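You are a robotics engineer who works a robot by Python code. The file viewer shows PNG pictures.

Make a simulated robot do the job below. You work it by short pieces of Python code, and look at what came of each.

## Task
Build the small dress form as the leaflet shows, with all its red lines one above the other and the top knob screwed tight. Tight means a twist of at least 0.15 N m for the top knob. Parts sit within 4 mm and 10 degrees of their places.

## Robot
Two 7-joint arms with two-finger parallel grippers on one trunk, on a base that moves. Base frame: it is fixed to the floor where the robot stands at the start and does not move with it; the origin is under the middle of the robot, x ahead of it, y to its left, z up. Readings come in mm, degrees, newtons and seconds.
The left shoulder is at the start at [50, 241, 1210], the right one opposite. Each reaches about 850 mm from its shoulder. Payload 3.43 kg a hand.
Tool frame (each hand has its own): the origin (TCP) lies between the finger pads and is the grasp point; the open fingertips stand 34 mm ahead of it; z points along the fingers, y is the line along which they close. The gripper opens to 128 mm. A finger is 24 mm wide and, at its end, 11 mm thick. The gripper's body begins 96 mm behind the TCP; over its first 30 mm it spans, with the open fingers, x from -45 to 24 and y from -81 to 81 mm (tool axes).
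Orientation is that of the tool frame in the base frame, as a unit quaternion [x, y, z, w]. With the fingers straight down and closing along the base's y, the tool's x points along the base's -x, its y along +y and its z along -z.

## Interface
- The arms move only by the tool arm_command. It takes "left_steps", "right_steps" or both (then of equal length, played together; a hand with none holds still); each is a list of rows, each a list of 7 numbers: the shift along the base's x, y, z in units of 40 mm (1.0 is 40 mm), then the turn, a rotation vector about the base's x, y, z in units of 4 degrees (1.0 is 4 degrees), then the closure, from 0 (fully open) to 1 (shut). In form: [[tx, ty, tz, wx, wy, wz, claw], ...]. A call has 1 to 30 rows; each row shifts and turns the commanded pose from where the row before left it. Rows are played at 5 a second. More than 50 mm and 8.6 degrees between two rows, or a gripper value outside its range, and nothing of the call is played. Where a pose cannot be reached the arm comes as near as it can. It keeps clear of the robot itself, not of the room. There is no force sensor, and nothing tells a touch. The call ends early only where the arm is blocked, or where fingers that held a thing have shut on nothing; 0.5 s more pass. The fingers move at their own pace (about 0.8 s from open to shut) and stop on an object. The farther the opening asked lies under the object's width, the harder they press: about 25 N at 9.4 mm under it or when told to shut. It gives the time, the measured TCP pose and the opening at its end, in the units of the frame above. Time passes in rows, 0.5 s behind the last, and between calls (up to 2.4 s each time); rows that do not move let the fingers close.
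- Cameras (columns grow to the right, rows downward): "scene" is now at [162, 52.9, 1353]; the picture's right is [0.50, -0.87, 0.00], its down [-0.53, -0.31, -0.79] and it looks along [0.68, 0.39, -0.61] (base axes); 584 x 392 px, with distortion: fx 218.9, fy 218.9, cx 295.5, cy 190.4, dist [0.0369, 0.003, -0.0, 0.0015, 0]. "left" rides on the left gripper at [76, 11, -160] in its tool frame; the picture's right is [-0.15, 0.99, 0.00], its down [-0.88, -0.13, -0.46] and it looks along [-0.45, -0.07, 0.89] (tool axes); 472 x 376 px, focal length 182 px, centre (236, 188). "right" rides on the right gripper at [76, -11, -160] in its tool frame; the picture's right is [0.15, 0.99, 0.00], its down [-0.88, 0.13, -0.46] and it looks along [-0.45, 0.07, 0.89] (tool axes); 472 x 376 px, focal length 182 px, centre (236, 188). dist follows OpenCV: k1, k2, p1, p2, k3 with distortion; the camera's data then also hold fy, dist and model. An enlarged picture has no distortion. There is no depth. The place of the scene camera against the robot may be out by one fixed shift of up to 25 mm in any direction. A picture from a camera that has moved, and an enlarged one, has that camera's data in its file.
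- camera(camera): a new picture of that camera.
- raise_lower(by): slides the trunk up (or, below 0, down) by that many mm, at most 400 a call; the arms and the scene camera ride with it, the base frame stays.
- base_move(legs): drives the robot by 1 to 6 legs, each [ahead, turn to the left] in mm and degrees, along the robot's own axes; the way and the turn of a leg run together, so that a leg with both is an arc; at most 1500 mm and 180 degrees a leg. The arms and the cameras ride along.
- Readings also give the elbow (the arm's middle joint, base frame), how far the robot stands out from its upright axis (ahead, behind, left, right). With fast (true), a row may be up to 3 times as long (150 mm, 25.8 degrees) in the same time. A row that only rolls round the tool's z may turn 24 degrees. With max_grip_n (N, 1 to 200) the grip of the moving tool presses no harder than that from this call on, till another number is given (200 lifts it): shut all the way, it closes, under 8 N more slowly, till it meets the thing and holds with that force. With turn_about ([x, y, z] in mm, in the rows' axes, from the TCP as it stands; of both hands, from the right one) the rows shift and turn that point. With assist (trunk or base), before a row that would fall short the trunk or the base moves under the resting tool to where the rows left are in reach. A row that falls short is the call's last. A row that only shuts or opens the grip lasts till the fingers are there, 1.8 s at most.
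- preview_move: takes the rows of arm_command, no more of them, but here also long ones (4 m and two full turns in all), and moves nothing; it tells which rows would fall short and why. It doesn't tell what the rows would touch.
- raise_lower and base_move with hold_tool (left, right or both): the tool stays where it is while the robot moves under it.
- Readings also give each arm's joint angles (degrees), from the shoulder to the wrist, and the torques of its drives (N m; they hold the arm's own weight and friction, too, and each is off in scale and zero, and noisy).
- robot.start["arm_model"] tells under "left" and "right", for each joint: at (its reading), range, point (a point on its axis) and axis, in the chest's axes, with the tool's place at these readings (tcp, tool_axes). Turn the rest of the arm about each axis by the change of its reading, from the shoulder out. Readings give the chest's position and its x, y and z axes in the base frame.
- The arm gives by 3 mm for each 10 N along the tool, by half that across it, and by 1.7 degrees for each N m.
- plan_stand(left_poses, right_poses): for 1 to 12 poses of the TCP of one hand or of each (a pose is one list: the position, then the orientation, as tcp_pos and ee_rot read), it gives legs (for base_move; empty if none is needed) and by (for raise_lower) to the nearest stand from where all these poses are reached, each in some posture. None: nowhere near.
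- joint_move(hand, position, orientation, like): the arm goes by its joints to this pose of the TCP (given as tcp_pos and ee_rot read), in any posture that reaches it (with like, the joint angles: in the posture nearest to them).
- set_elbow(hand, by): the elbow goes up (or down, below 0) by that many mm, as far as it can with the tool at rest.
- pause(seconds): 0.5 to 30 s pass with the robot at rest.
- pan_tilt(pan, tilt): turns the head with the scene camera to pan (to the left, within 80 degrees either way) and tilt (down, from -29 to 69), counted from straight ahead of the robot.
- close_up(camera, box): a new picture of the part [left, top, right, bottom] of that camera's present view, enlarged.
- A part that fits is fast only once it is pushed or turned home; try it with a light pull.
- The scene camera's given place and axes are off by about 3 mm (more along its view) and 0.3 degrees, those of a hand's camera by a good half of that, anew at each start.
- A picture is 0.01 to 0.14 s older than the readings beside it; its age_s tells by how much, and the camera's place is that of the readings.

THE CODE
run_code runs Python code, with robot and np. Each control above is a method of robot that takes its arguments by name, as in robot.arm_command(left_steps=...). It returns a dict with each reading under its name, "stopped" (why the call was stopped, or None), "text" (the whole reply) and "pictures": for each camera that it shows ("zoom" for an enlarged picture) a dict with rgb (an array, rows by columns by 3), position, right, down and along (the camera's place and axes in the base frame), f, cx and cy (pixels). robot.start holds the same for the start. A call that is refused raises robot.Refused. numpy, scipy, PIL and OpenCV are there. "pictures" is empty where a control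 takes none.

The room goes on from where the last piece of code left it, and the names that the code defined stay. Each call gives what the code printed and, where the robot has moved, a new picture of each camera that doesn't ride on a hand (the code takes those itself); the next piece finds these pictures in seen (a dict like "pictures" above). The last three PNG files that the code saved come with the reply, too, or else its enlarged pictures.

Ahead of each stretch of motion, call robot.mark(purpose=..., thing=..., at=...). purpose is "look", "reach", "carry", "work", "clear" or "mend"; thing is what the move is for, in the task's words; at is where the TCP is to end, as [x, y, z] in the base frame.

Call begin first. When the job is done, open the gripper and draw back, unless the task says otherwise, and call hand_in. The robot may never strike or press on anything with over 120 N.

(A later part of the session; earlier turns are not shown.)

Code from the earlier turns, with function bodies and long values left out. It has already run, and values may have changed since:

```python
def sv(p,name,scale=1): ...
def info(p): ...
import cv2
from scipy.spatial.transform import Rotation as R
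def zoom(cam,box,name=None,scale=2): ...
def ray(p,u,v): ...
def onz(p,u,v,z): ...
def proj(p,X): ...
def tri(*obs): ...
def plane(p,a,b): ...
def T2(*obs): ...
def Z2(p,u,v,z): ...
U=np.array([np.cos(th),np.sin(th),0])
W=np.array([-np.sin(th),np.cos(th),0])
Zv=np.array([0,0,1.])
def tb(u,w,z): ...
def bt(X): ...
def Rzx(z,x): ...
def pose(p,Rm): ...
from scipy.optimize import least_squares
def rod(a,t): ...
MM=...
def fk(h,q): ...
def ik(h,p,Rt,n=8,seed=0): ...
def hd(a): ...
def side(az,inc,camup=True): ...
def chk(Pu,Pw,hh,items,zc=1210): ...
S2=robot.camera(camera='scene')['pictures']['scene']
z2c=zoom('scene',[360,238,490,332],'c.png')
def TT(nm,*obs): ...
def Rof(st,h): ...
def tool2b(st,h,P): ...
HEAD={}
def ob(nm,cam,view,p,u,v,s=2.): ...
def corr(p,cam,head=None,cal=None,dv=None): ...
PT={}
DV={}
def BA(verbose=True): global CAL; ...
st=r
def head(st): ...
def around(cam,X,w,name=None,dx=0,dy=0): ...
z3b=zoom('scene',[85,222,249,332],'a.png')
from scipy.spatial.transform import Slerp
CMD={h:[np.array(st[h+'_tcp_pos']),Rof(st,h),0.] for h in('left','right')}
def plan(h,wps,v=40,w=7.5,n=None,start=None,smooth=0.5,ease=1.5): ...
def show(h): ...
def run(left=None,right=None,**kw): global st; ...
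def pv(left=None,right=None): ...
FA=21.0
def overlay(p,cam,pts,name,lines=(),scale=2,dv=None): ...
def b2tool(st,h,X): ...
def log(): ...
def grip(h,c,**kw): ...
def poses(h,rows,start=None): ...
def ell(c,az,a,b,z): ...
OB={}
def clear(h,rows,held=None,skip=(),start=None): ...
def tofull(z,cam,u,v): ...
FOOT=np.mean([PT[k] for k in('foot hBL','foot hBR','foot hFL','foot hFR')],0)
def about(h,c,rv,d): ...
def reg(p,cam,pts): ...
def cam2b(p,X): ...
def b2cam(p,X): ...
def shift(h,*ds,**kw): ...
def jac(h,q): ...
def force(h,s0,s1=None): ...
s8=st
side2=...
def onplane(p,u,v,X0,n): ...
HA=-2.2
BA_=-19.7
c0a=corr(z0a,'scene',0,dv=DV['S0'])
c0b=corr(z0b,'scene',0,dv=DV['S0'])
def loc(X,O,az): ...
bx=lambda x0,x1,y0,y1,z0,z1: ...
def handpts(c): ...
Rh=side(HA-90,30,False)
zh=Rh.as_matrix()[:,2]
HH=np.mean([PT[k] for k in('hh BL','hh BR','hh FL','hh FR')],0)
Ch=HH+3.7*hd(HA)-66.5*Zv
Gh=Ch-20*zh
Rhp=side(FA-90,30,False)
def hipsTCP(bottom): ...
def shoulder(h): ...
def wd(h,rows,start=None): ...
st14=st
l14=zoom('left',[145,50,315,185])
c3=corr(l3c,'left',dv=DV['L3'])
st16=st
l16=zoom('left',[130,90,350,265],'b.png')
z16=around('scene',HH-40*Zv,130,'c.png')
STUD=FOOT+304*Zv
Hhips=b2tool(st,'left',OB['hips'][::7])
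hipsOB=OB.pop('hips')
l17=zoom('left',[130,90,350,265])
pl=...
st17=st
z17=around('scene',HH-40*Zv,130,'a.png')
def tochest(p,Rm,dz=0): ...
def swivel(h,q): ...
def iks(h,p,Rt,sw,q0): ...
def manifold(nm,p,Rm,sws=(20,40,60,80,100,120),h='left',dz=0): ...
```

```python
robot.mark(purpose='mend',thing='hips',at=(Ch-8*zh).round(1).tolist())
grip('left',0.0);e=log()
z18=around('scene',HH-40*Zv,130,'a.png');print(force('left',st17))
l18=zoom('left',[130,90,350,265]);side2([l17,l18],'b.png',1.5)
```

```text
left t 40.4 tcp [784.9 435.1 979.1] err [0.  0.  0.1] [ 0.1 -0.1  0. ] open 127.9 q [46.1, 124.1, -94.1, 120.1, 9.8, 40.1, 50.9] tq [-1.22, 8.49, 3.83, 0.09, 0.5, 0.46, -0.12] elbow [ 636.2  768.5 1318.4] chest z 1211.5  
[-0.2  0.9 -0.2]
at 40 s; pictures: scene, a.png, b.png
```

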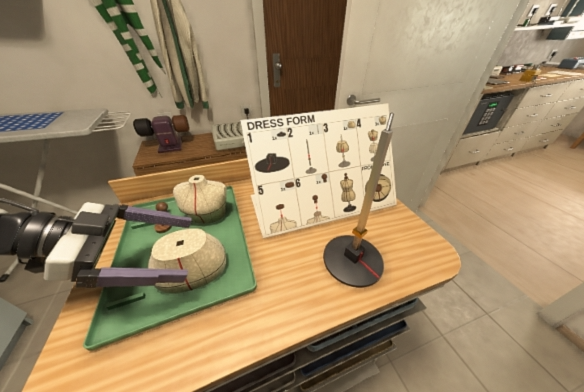

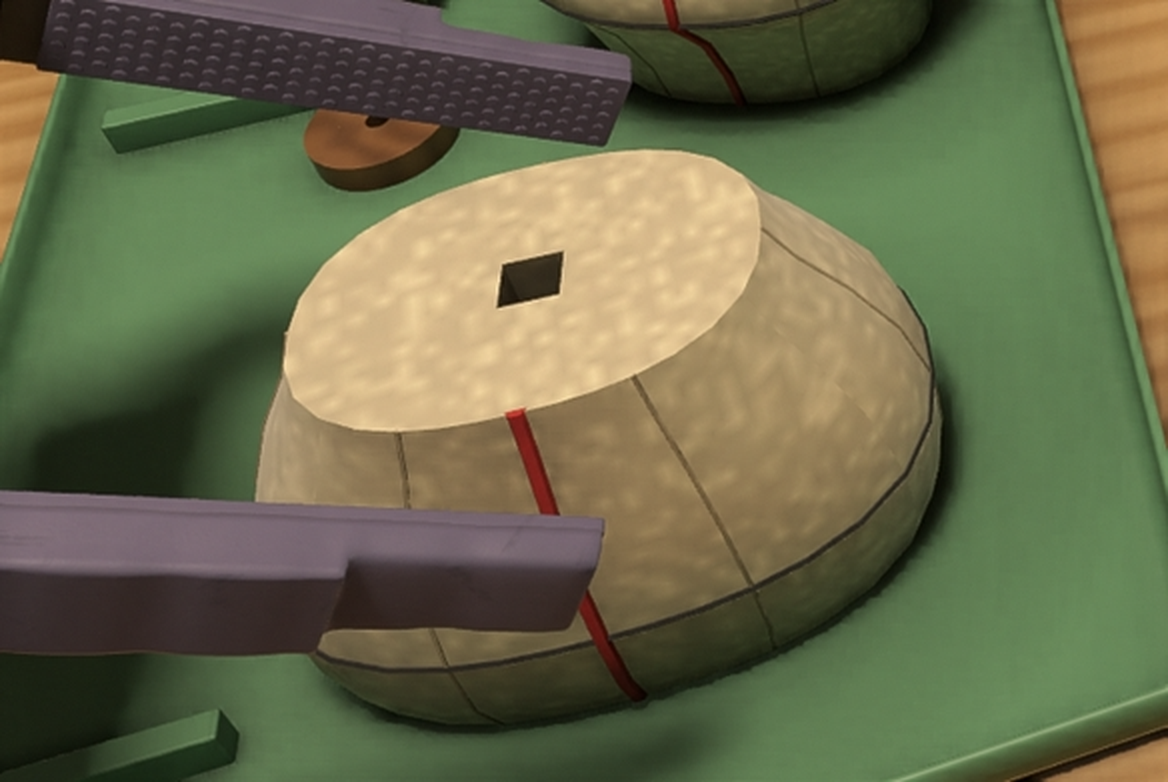

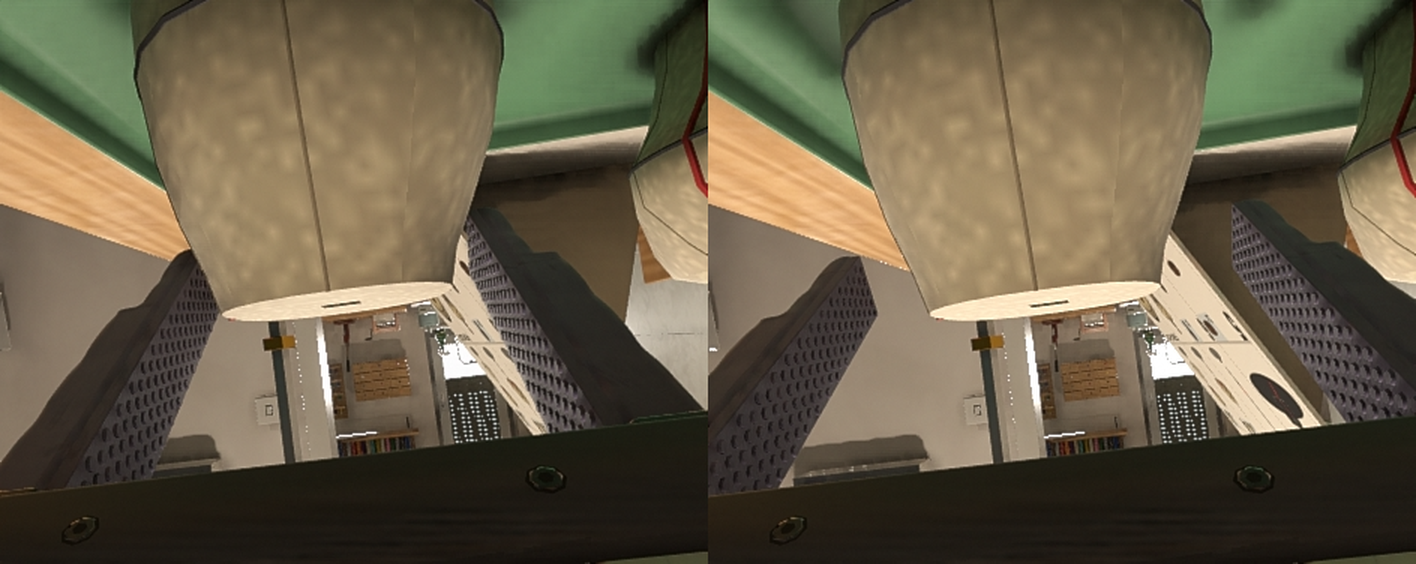

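```python
c16=reg(z16,'scene',[('cap',(378,119))])
h16=np.mean([Z2(c16,u,v,HH[2]) for u,v in[(503,277),(565,262),(560,307),(497,321)]],0)
h18=np.mean([Z2(c16,u,v,HH[2]) for u,v in[(502,264),(564,250),(559,294),(496,308)]],0)
def azof(d): return np.degrees(np.arctan2(d@W,d@U))
a16=azof(Z2(c16,399,448,HH[2])-Z2(c16,763,238,HH[2]));a18=azof(Z2(c16,399,433,HH[2])-Z2(c16,760,229,HH[2]))
c3b=corr(z3b,'scene',HEAD['S3'],dv=DV['S3']);a3=azof(Z2(c3b,559,285,HH[2])-Z2(c3b,847,119,HH[2]))
print(bt(HH),bt(h16),bt(h18),a3,a16,a18)
HA2=HA+(a18-a3);HH2=h18
Rh=side(HA2-90,30,False);zh=Rh.as_matrix()[:,2]
Gh=HH2+3.7*hd(HA2)-63*Zv-7*zh
run(left=plan('left',[(Gh,Rh,None)],v=30));st19=st
l19=zoom('left',[130,90,350,265])
grip('left',1.0);st20=st;l20=zoom('left',[130,90,350,265]);z20=around('scene',HH-40*Zv,130)
run(left=shift('left',tb(0,0,10),n=4));e=log();print(force('left',st19),force('left',st20))
l21=zoom('left',[130,90,350,265]);z21=around('scene',HH-40*Zv,130)
side2([l19,l20,l21],'a.png');side2([z20,z21],'b.png')
```

```text
reg scene [4.4 2.4] [0. 0.]
[781.3 416.7 977.1] [780.7 416.9 977.1] [784.6 417.2 977.1] 113.79719935158442 113.92683732013823 113.34923402332633
left t 41.7 tcp [789.6 423.3 918.2] err [1.  0.2 0.6] [-0.1  0.  -0.1] open 127.9 q [50.5, 113.3, -103.7, 114.1, 13.8, 36.7, 41.6] tq [-0.17, 8.39, 3.81, 1.0, 0.31, 0.51, -0.11] elbow [ 673.   762.4 1273. ] chest z 1211.5  
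left t 43.0 tcp [789.1 422.9 917. ] err [ 0.5 -0.2 -0.6] [-0.1  0.   0.1] open 109.2 q [50.5, 113.4, -103.8, 114.3, 13.9, 36.6, 41.4] tq [-0.27, 7.61, 3.99, 0.94, 0.35, 0.49, -0.12] elbow [ 671.5  760.6 1274.6] chest z 1211.5  
left t 44.0 tcp [789.6 423.5 928. ] err [1.  0.4 0.4] [ 0.1 -0.2  0.1] open 109.2 q [49.4, 115.0, -101.5, 115.5, 12.9, 36.7, 43.4] tq [0.2, 8.15, 4.07, 0.78, 0.5, 0.85, -0.14] elbow [ 667.9  761.8 1281.4] chest z 1211.5  
[-0.1  0.2  1.8] [-0.4  1.6  2.6]
at 44 s; pictures: scene, a.png, b.png
```

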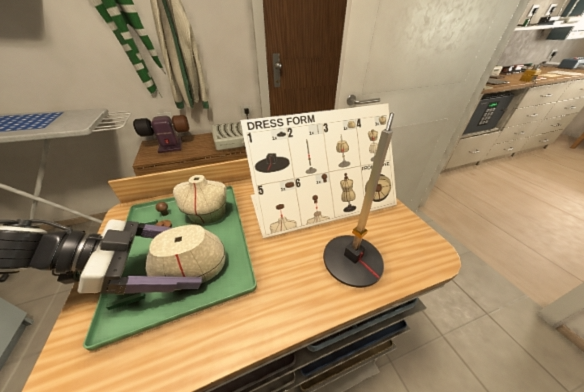

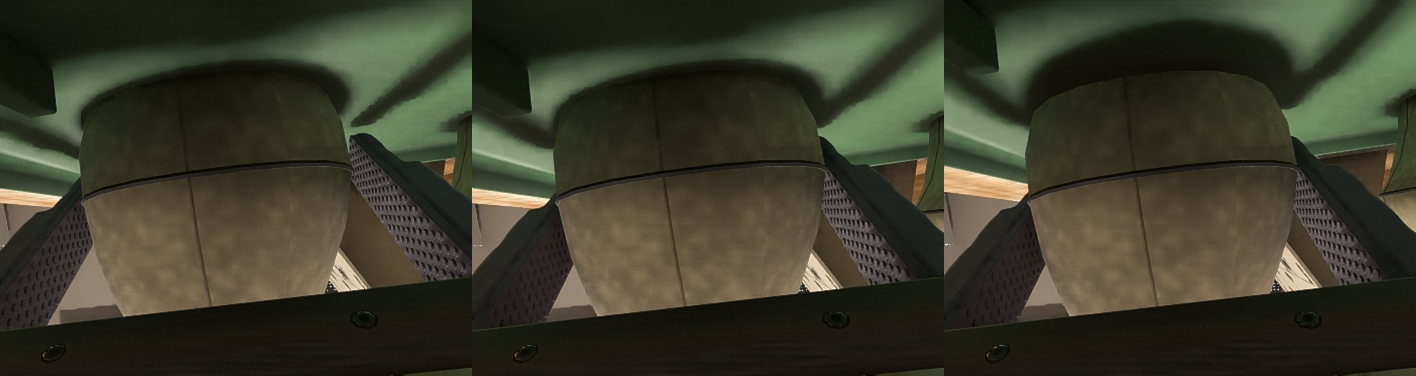

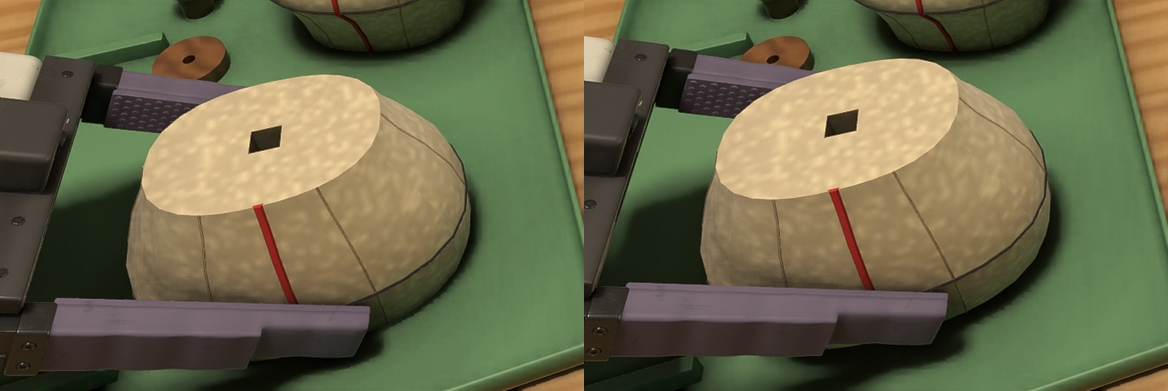

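```python
Hbot=CMD['left'][1].inv().apply(HH2-94.5*Zv+10*Zv-(CMD['left'][0]+tb(.8,.1,.1)));print(Hbot)
Hhips=b2tool(st,'left',hipsOB[::7]+(HH2-HH)+10*Zv)
def hipsTCP(bottom): return bottom-Rhp.apply(Hbot)
slh=Slerp([0,1],R.concatenate([Rh,Rhp]))
def pvq(rows): return robot.preview_move(left_steps=rows)['text']
hi=hipsTCP(STUD+22*Zv)
cands={}
for nm,mid in [('a',[(tb(790,390,1040),Rh),(tb(775,260,1100),Rh),(tb(745,200,1270),slh(.3))]),
               ('b',[(tb(790,400,1020),Rh),(tb(770,260,1160),Rh),(tb(735,190,1290),slh(.3))]),
               ('c',[(tb(790,400,1020),Rh),(tb(740,200,1290),slh(.3))]),
               ('d',[(tb(790,380,1000),Rh),(tb(770,240,1050),Rh),(tb(745,200,1270),slh(.3))]),
               ('e',[(tb(790,400,1020),Rh),(tb(770,250,1100),slh(.5)),(tb(750,190,1280),slh(.8))])]:
    pl=plan('left',[(p,q,None) for p,q in mid]+[(hi+tb(12,30,8),slh(.9),None),(hi,Rhp,None)],v=36)
    d=plan('left',[(hipsTCP(FOOT+55*Zv),None,None)],start=pl[1],n=8,ease=0)
    cands[nm]=pl;print(nm,len(pl[0]),pvq(pl[0]+d[0]));clear('left',pl[0],Hhips)
```

```text
[27.29797644 -4.49452587 22.91851786]
a 18 left hand would fall short: row 15, 16, 17, 18 (row 15: joint 2, 7 at its end (1 is at the shoulder); short by 14.0 mm and 2.0 degrees; another posture of the arm reaches the last pose; with assist the robot looks for a place from which the rows are in reach)
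{'bust': [109, 105, 69], 'leaf': [115, 139, 81], 'foot': [225, 334, 190], 'knob': [194, 127, 162], 'pole': [32, 131, 23], 'minz': [904, 924, 894]}
b 18 left hand would fall short: row 15, 16, 17, 18 (row 15: joint 2, 7 at its end (1 is at the shoulder); short by 11.0 mm and 2.0 degrees; another posture of the arm reaches the last pose; with assist the robot looks for a place from which the rows are in reach)
{'bust': [109, 105, 69], 'leaf': [130, 162, 92], 'foot': [256, 371, 214], 'knob': [194, 127, 162], 'pole': [32, 131, 23], 'minz': [904, 924, 894]}
c 18 left hand would fall short: row 15, 16, 17, 18 (row 15: joint 2, 7 at its end (1 is at the shoulder); short by 14.0 mm and 2.0 degrees; another posture of the arm reaches the last pose; with assist the robot looks for a place from which the rows are in reach)
{'bust': [109, 105, 69], 'leaf': [141, 193, 102], 'foot': [269, 378, 223], 'knob': [194, 127, 162], 'pole': [32, 131, 23], 'minz': [904, 924, 894]}
d 19 left hand would fall short: row 16, 17, 18, 19 (row 16: joint 2, 7 at its end (1 is at the shoulder); short by 19.0 mm and 2.0 degrees; another posture of the arm reaches the last pose; with assist the robot looks for a place from which the rows are in reach)
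{'bust': [108, 95, 67], 'leaf': [92, 114, 57], 'foot': [175, 289, 138], 'knob': [194, 126, 163], 'pole': [32, 131, 23], 'minz': [904, 924, 894]}
e 19 every row is in reach
{'bust': [109, 105, 69], 'leaf': [112, 156, 75], 'foot': [217, 317, 185], 'knob': [194, 127, 162], 'pole': [32, 131, 23], 'minz': [904, 924, 894]}
at 44 s; pictures: scene
```

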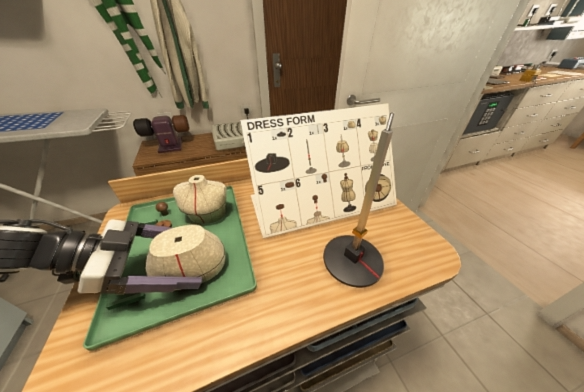

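```python
for f1,f2,u2,z2 in [(0,.3,770,1100),(0,.5,770,1100),(.2,.7,770,1100),(.3,.9,785,1100),(0,.5,750,1100),(0,.5,790,1100),(0,.5,770,1160),(.2,.7,780,1160),(.2,.7,780,1220),(.2,.7,780,1060)]:
    mid=[(tb(790,400,1020),slh(f1)),(tb(u2,250,z2),slh(f2)),(tb(750,190,1280),slh(.9))]
    pl=plan('left',[(p,q,None) for p,q in mid]+[(hi+tb(12,30,8),Rhp,None),(hi,Rhp,None)],v=36)
    d=plan('left',[(hipsTCP(FOOT+55*Zv),None,None)],start=pl[1],n=8,ease=0)
    cands[(f1,f2,u2,z2)]=pl;print((f1,f2,u2,z2),len(pl[0]),min(wd('left',pl[0])),pvq(pl[0]+d[0])[:110])
```

```text
(0, 0.3, 770, 1100) 19 253 left hand would fall short: row 14, 15, 16, 17, 18, 20 (row 14: joint 2, 7 at its end (1 is at the shoulder); 
(0, 0.5, 770, 1100) 19 242 every row is in reach
(0.2, 0.7, 770, 1100) 19 229 every row is in reach
(0.3, 0.9, 785, 1100) 19 229 every row is in reach
(0, 0.5, 750, 1100) 19 225 every row is in reach
(0, 0.5, 790, 1100) 19 255 left hand would fall short: row 14, 15, 16, 17, 18, 20 (row 14: joint 2, 7 at its end (1 is at the shoulder); 
(0, 0.5, 770, 1160) 18 253 left hand would fall short: row 13, 14, 15, 16, 17, 19 (row 13: joint 2, 7 at its end (1 is at the shoulder); 
(0.2, 0.7, 780, 1160) 18 246 left hand would fall short: row 13, 14, 15, 16, 17, 19 (row 13: joint 2, 7 at its end (1 is at the shoulder); 
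(0.2, 0.7, 780, 1220) 18 256 left hand would fall short: row 13, 14, 15, 16, 17, 19 (row 13: joint 2, 7 at its end (1 is at the shoulder); 
(0.2, 0.7, 780, 1060) 19 234 every row is in reach
at 44 s; pictures: scene
```

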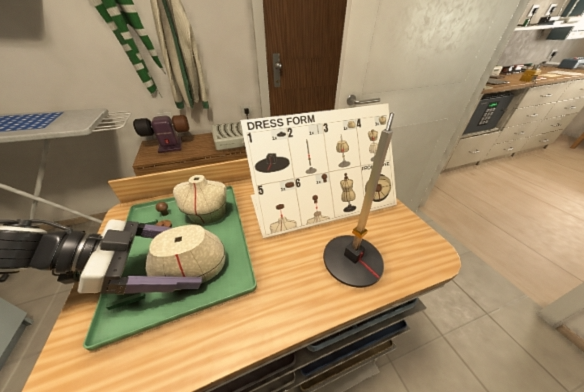

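```python
mid=[(tb(790,400,1000),slh(.15)),(tb(778,255,1060),slh(.62)),(tb(750,195,1280),slh(.9))]
pl=plan('left',[(p,q,None) for p,q in mid]+[(hi+tb(12,30,8),Rhp,None),(hi,Rhp,None)],v=34)
d=plan('left',[(hipsTCP(FOOT+55*Zv),None,None)],start=pl[1],n=8,ease=0)
t=pvq(pl[0]+d[0]);print(t,wd('left',pl[0]));clear('left',pl[0],Hhips)
if t.startswith('every'):
    robot.mark(purpose='carry',thing='hips',at=hipsTCP(FOOT+59*Zv).round(1).tolist())
    run(left=pl);e=log();st22=st
    l22=zoom('left',[130,90,350,265]);side2([l21,l22],'a.png',1.5)
    sv(e['left'],'b.png',2)
    z22=around('scene',STUD+30*Zv,200,'c.png')
```

```text
every row is in reach [354, 336, 317, 297, 277, 262, 250, 242, 236, 235, 238, 246, 258, 273, 287, 295, 305, 318, 330, 335]
{'bust': [107, 105, 69], 'leaf': [92, 144, 55], 'foot': [193, 287, 160], 'knob': [194, 127, 162], 'pole': [32, 131, 23], 'minz': [904, 924, 894]}
left t 49.7 tcp [ 686.1   68.7 1287.2] err [1.6 0.7 0.5] [ 0.   0.1 -0.1] open 109.1 q [91.2, 36.2, -48.8, 120.7, 58.9, -95.0, 52.8] tq [11.56, 0.71, 5.34, -1.26, -0.97, 0.69, -0.18] elbow [ 798.2  418.6 1227.2] chest z 1211.1
at 50 s; pictures: scene, a.png, b.png, c.png
```

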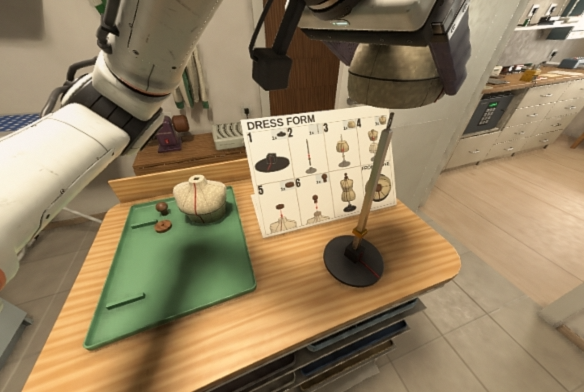

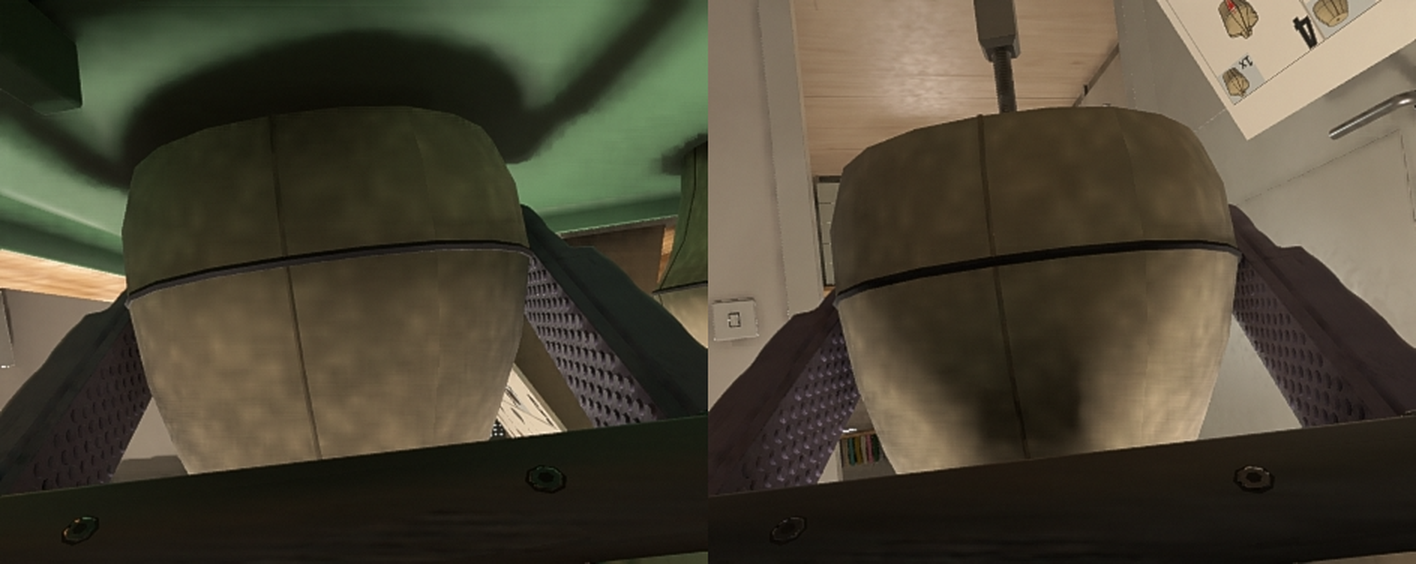

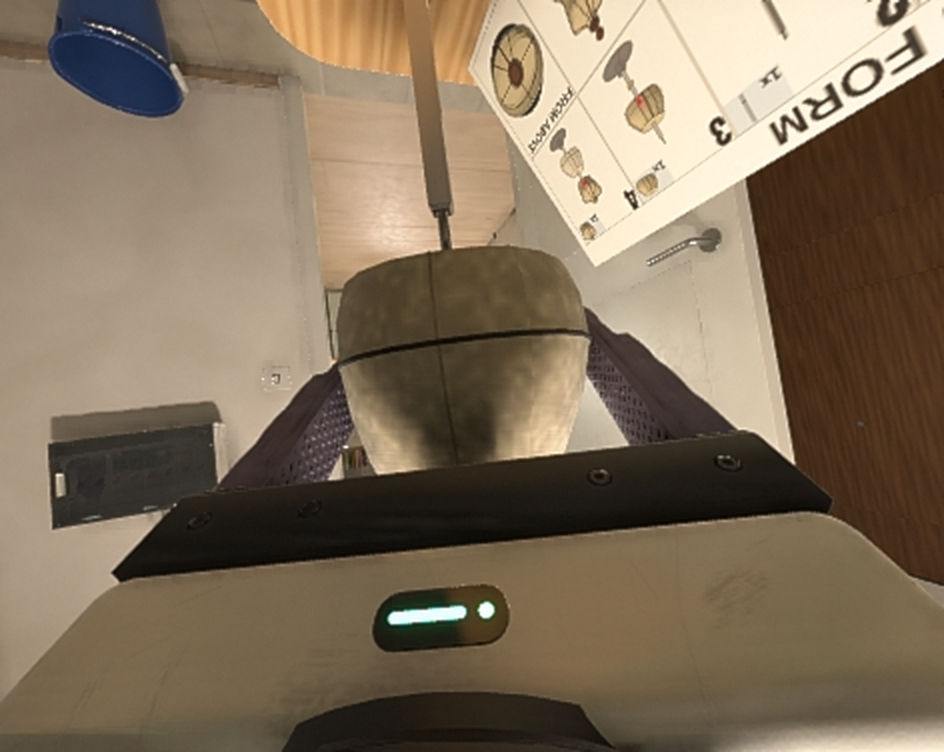

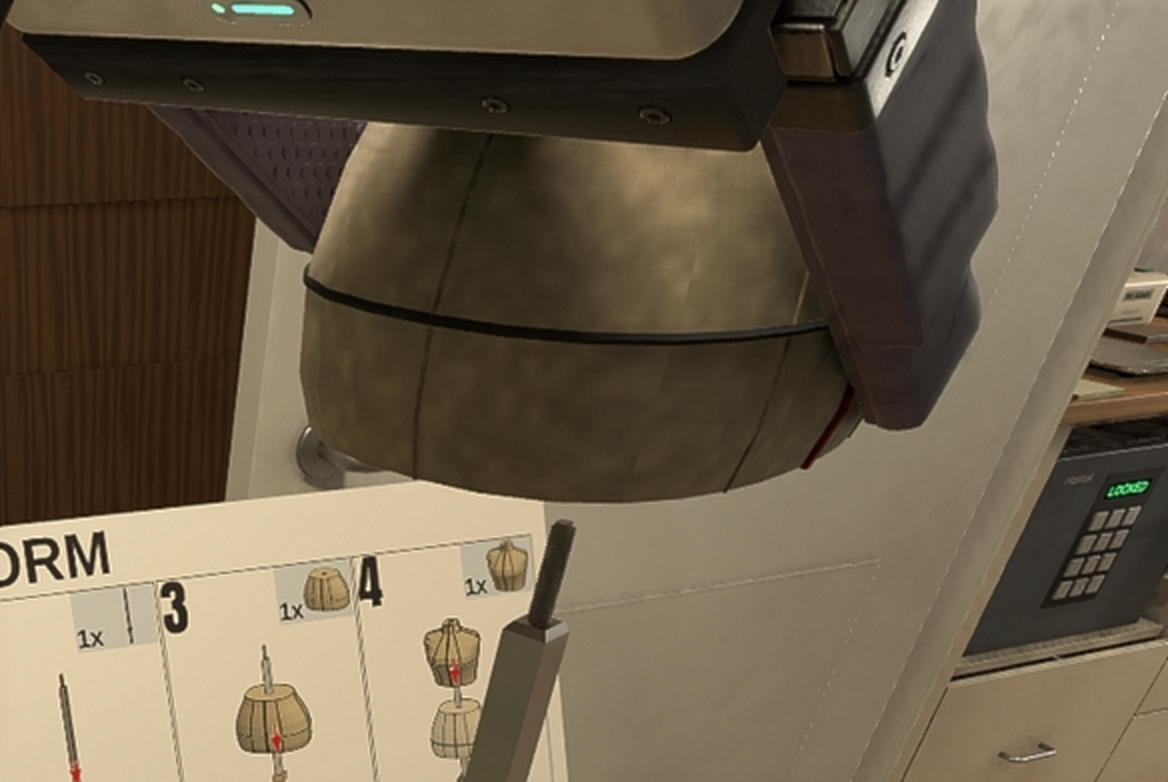

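```python
def bright(p,g=0.7):
    q=dict(p);q['rgb']=(255*(np.asarray(p['rgb'])/255.)**g).astype(np.uint8);return q
l22b=zoom('left',[170,95,275,179]);sv(bright(l22b),'a.png',2)
z22b=zoom('scene',[338,66,446,138]);sv(bright(z22b),'b.png',2)
c2c=corr(z2c,'scene',HEAD['S2'],dv=DV['S2'])
sv_=st;st=st14;c14=reg(l14,'left',[(HH,(494,695)),('hips red top',(335,716))]);st=sv_
HF={}
for nm,obs in dict(FLring=[(c2c,308,455),(c3b,598,472),(c0a,521,428)],FLbot=[(c2c,289,514),(c3b,637,516),(c0a,547,504)],Lring=[(c3,638,103),(c14,405,233),(c2c,240,178)],Ltop=[(c3,563,270),(c14,471,663),(c2c,385,113)]).items():
    X,er=T2(*obs);HF[nm]=loc(X,HH,HA);print(nm,HF[nm],er)
print('Lbot',loc(Z2(c14,387,77,HH[2]-94.5),HH,HA),'red bot',loc(PT['hips red bot'],HH,HA))
```

```text
reg left [-6.8  3.1] [0.4 1.5]
FLring [-48.4, 32.4, -65.2] [0.2, 0.6, 0.7]
FLbot [-47.3, 30.3, -92.4] [0.3, 0.4, 0.6]
Lring [2.1, 76.0, -58.1] [2.6, 4.9, 6.5]
Ltop [-0.4, 49.6, 0.6] [0.2, 0.2, 0.1]
Lbot [-0.6, 68.4, -94.5] red bot [-49.4, -0.3, -94.0]
at 50 s; pictures: a.png, b.png
```

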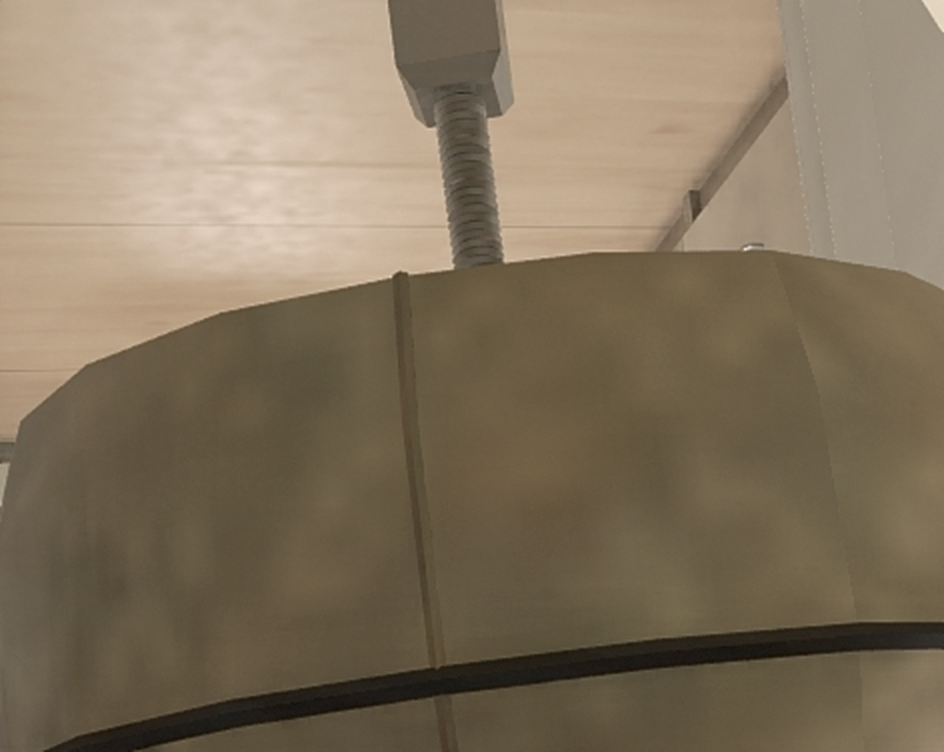

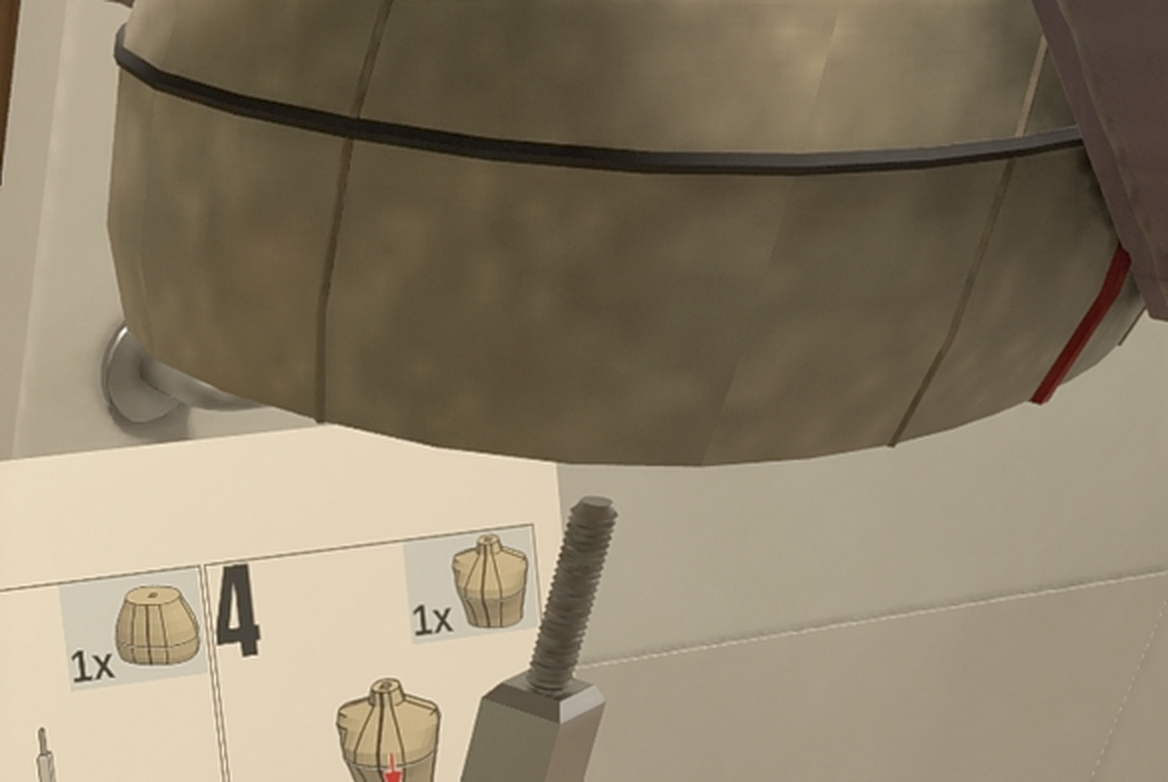

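```python
def frame(az): return np.stack([hd(az),hd(az+90),Zv],1)
def relfit(views,X0,az,rs=0.6,ts=10):
    """views: (pic,cam,[(fixed base point,uv)],[(local point,uv,sigma px)])"""
    def f(x):
        Rm=cv2.Rodrigues(np.radians(x[3:6]))[0]@frame(az);res=list(x[3:6]/rs)+list(x[:3]/ts)
        for i,(p,cam,fx,lp) in enumerate(views):
            dv=x[6+6*i:12+6*i];c=corr(p,cam,head(st),dv=dv);res+=list(dv/[1.2,1.2,1.2,.15,.15,.15])
            for X,uv in fx: res+=list(((proj(c,X)[0]+.25)*2-uv)/2)
            for L,uv,s in lp: res+=list(((proj(c,X0+x[:3]+Rm@np.array(L))[0]+.25)*2-uv)/s)
        return np.array(res)
    s=least_squares(f,np.zeros(6+6*len(views)));C=np.linalg.inv(s.jac.T@s.jac);F=frame(az)
    print('cost',round(s.cost,1),'offset (back,left,up)',np.round(F.T@s.x[:3],2),'+-',np.round(np.sqrt(np.diag(F.T@C[:3,:3]@F)),2),'rot',np.round(F.T@s.x[3:6],2),'+-',np.round(np.sqrt(np.diag(F.T@C[3:6,3:6]@F)),2))
    return s.x[:3],s.x[3:6]
PP=lambda a,b,z=277: FOOT+frame(FA)@np.array([a,b,z])
t_,r_=relfit([(l22b,'left',[(PP(-6,6),(397,66)),(PP(6,6),(502,49))],[((0,75.3,29.3),(441,681),4),((0,70,0),(401,274),4)]),
 (z22b,'scene',[(PP(-6,6),(558,723)),(PP(6,6),(484,699)),(PP(-6,-6),(606,701))],[((0,75.3,29.3),(352,128),3),((0,70,0),(320,421),3),((-48.6,31.7,29.3),(1017,146),4),((-45.6,29.6,0),(891,446),6),((-48.6,0,0),(1039,402),4)])],STUD,FA)
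print('by readings',np.round(frame(FA).T@(tool2b(st,'left',Hbot)-STUD),1))
```

```text
cost 10.3 offset (back,left,up) [ 1.16 -0.03 23.2 ] +- [0.49 0.65 0.53] rot [0.64 0.29 0.36] +- [0.36 0.36 0.39]
by readings [ 1.7  0.1 22.5]
at 50 s; pictures: none, as the robot has not moved
```

```python
run(left=shift('left',-1.2*hd(FA)-15*Zv,-25*Zv,-24*Zv,v=9,smooth=0));e=log();print(force('left',st22))
l23=zoom('left',[130,90,350,265]);side2([l22,l23],'a.png',1.5)
z23=around('scene',FOOT+130*Zv,290);overlay(z23,'scene',[PT['foot FL'],PT['foot red end']],'b.png',[[PP(-6,6,0),PP(-6,6)]])
```

```text
left t 51.8 tcp [ 683.5   67.9 1221.7] err [ 0.2  0.3 -1. ] [ 0.   0.1 -0.2] open 109.1 q [82.6, 39.3, -52.1, 127.9, 51.6, -91.0, 56.2] tq [11.48, 1.23, 5.65, -0.88, -0.92, 0.6, -0.19] elbow [ 800.4  436.  1188.8] chest z 1211.1  
[-0.3  1.7  0.5]
at 52 s; pictures: scene, a.png, b.png
```

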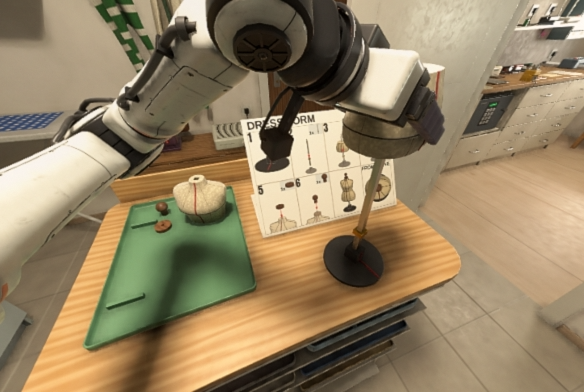

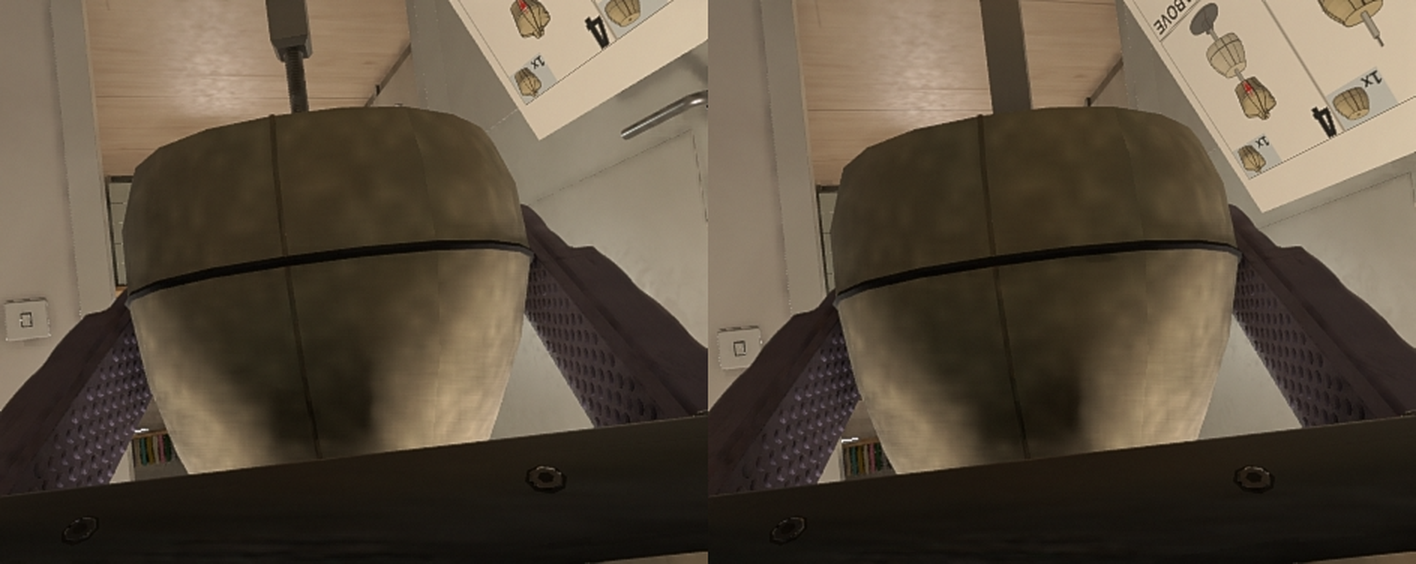

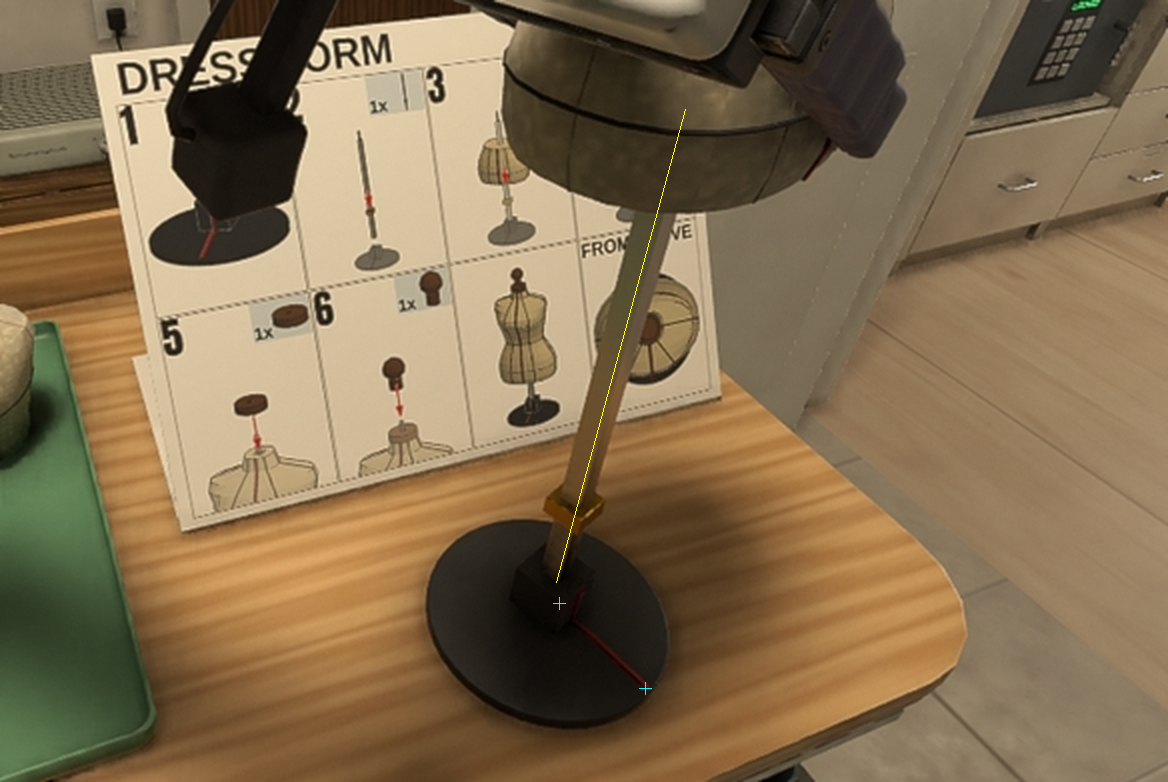

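```python
pl=shift('left',-198*Zv,v=17);t=pvq(pl[0]);print(t)
if t.startswith('every'):
    run(left=pl);st24=st
    if not st['stopped'] and abs(st['left_tcp_pos'][2]-CMD['left'][0][2])<3:
        run(left=shift('left',-10*Zv,n=3));print(force('left',st24))
    e=log();l25=zoom('left',[130,90,350,265]);side2([l22,l25],'a.png',1.5)
    z25=around('scene',FOOT+130*Zv,290);overlay(z25,'scene',[PT['foot FL'],PT['foot red end']],'b.png',[[PP(-6,6,0),PP(-6,6)]])
```

```text
every row is in reach
left t 55.1 tcp [ 684.5   67.7 1026.4] err [1.2 0.2 1.7] [-0.  0. -0.] open 109.1 q [56.0, 46.6, -68.6, 132.6, 17.5, -71.9, 64.0] tq [10.46, 2.04, 5.75, 2.5, -0.92, 0.41, -0.16] elbow [ 786.2  496.2 1089.5] chest z 1211.6  
left t 56.0 tcp [ 684.    68.3 1018.9] err [0.7 0.7 4.2] [-0.3 -0.2 -0.2] open 109.1 q [54.9, 46.5, -69.1, 132.3, 15.6, -71.2, 64.3] tq [7.44, 1.22, 2.82, 2.32, 0.1, 0.17, -0.03] elbow [ 785.6  499.  1086.2] chest z 1211.8  
[-1.8  0.1 -5.6]
at 56 s; pictures: scene, a.png, b.png
```

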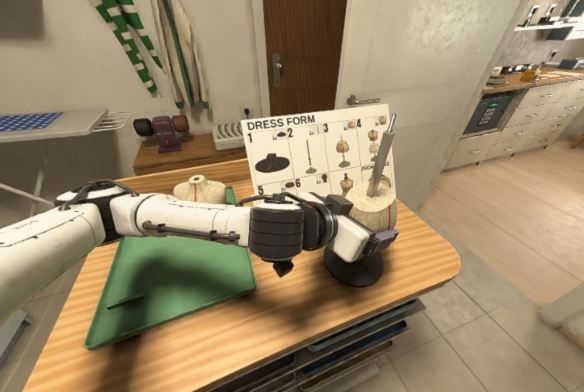

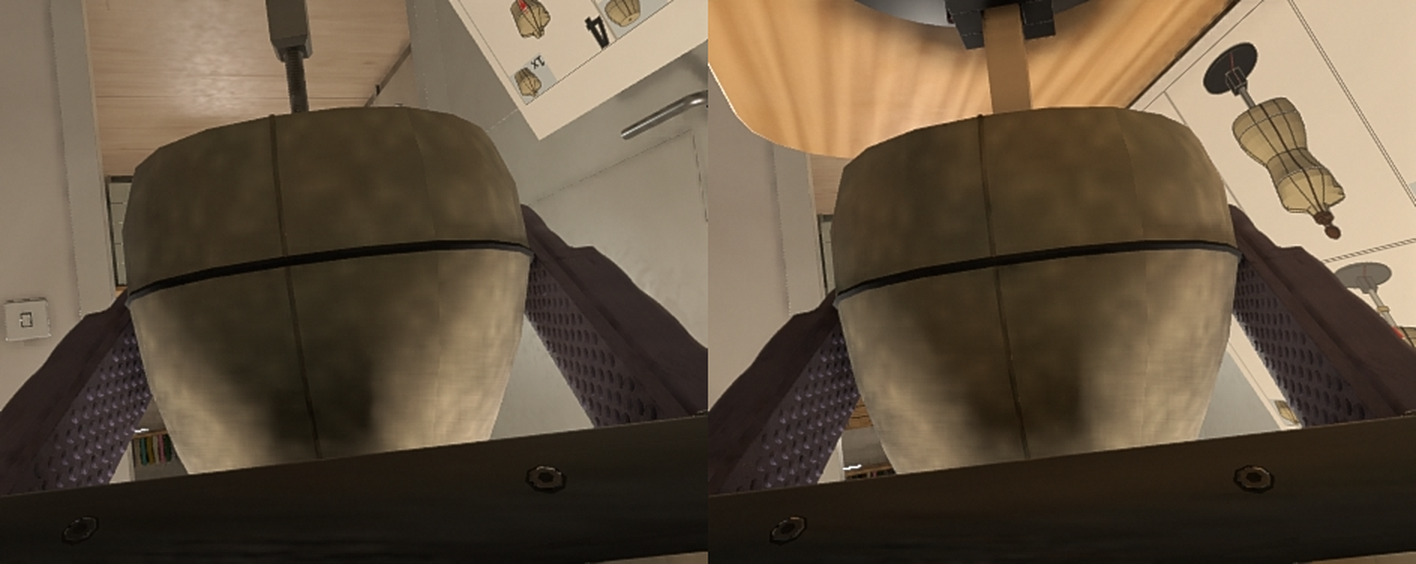

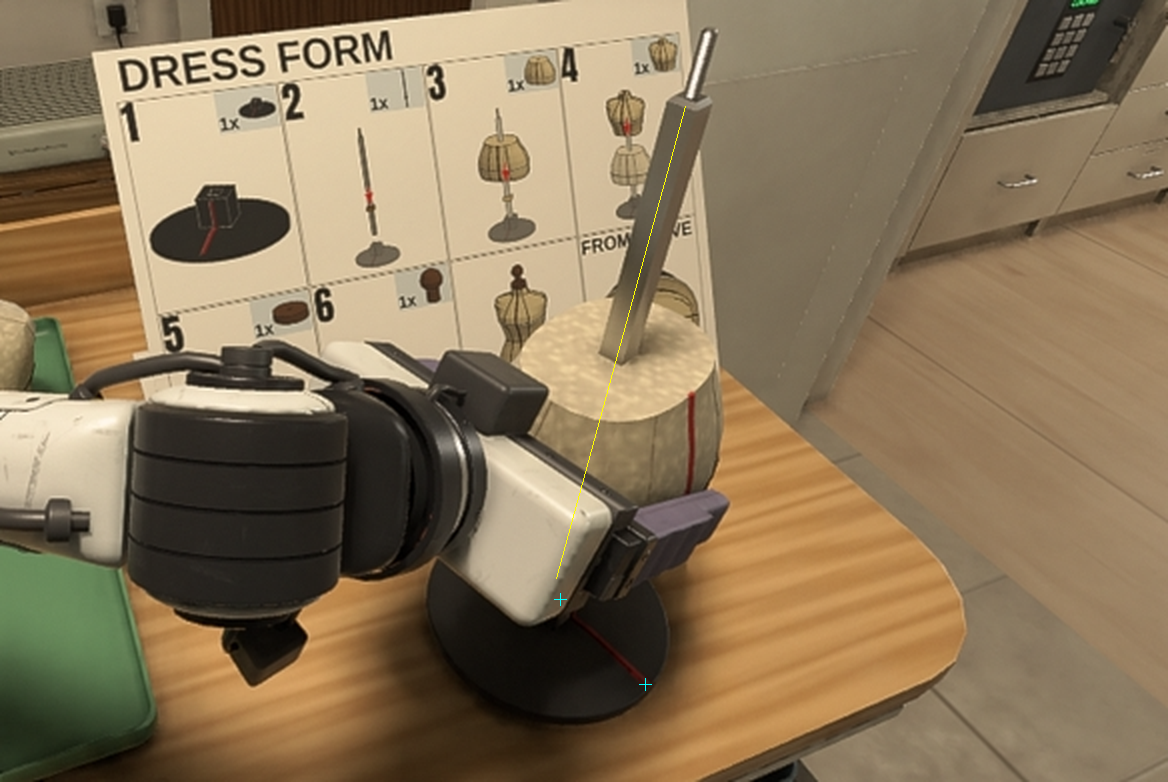

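```python
X,er=T2((corr(S2,'scene',HEAD['S2'],dv=DV['S2']),757,334),(c0b,216,151));print('backboard top corner',bt(X),er)
OB['board']=np.array([tb(X@U,w,z) for w in np.linspace(-150,X@W,60) for z in np.linspace(882,X[2],8)])
def placed(P,O,az,O2,az2): return O2+((P-O)@frame(az))@frame(az2).T
OB['hips']=placed(hipsOB,HH-94.5*Zv,HA,FOOT+59*Zv,FA)
BH=PT['bust hole']
Rb=side(BA_-90,30,False);zb=Rb.as_matrix()[:,2]
Gb=BH-6*hd(BA_)-70*Zv-7*zb
p0=CMD['left'][0];s0=[p0,CMD['left'][1],0.]
sd=lambda a: side(a,30,False)
pl=plan('left',[(p0+tb(-2,6,45),None,0.),(p0+tb(0,25,85),sd(-75),0.),(tb(730,160,1105),sd(-90),0),(tb(810,300,1100),sd(-100),0),(tb(915,420,1075),Rb,0),(Gb+45*hd(BA_+90)+85*Zv,Rb,0)],start=s0,v=44)
print(wd('left',pl[0],s0));clear('left',pl[0],start=s0)
b=plan('left',[(Gb,None,None)],start=pl[1],n=2);clear('left',b[0],start=pl[1])
print(len(pl[0]),pvq(pl[0]+b[0]))
manifold('bust pick',Gb,Rb)
```

```text
backboard top corner [1105.9  618.3  956.8] [1.8, 1.8]
[279, 265, 254, 256, 272, 284, 303, 327, 359, 396, 436, 477, 515, 548, 560]
{'bust': [22, 112], 'leaf': [43, 114], 'foot': [81, 147], 'knob': [118, 133], 'pole': [40, 68], 'board': [81, 75], 'hips': [3, 31], 'minz': [992, 1012]}
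{'bust': [2, 30], 'leaf': [131, 209], 'foot': [303, 417], 'knob': [73, 48], 'pole': [371, 464], 'board': [53, 40], 'hips': [314, 399], 'minz': [915, 935]}
15 every row is in reach
bust pick
   20 [21, 44, 35, 57, 82, -111, -88] margin 4
   40 [14, 53, 23, 57, 99, -101, -88] margin 14
   60 [9, 62, 9, 57, 116, -92, -91] margin 23
   80 [9, 71, -9, 57, 134, -84, -97] margin 30
   100 [25, 80, -42, 57, 153, -78, -105] margin 11
   120 [84, 82, -118, 57, 173, -75, -114] margin -9
at 56 s; pictures: scene
```

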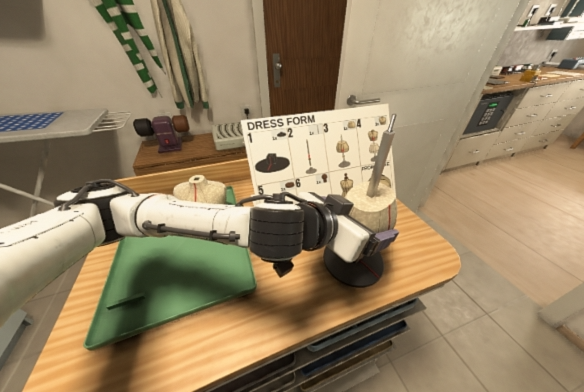

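```python
robot.mark(purpose='clear',thing='hips',at=(p0+tb(0,25,85)).round(1).tolist())
grip('left',0.0)
robot.mark(purpose='reach',thing='bust',at=Gb.round(1).tolist())
run(left=pl);e=log();st26=st
l26=around('left',BH-60*Zv,190);overlay(l26,'left',[BH,PT['bust red top']],'a.png')
z26=around('scene',FOOT+130*Zv,290);overlay(z26,'scene',[PT['foot FL'],PT['foot red end']],'b.png',[[PP(-6,6,0),PP(-6,6)]])
z26b=around('scene',STUD-20*Zv,97);overlay(z26b,'scene',[STUD,PP(-6,6)],'c.png')
```

```text
left t 56.8 tcp [ 684.3   68.2 1015.5] err [1.  0.6 0.8] [-0.1 -0.2 -0.2] open 128.2 q [54.4, 46.5, -69.4, 132.2, 14.9, -70.8, 64.5] tq [9.41, 2.16, 5.39, 2.73, -0.82, 0.35, -0.13] elbow [ 785.1  497.8 1085.3] chest z 1211.5  
left t 60.3 tcp [ 977.1  428.3 1028.7] err [2.1 1.8 1.7] [ 0.2  0.1 -0.2] open 128.2 q [70.2, 88.0, -83.0, 54.8, 156.9, -87.6, -101.0] tq [5.8, 6.0, 5.22, -0.45, 0.9, -0.22, -0.1] elbow [ 758.5  683.5 1198.8] chest z 1210.4
at 60 s; pictures: scene, a.png, b.png, c.png
```

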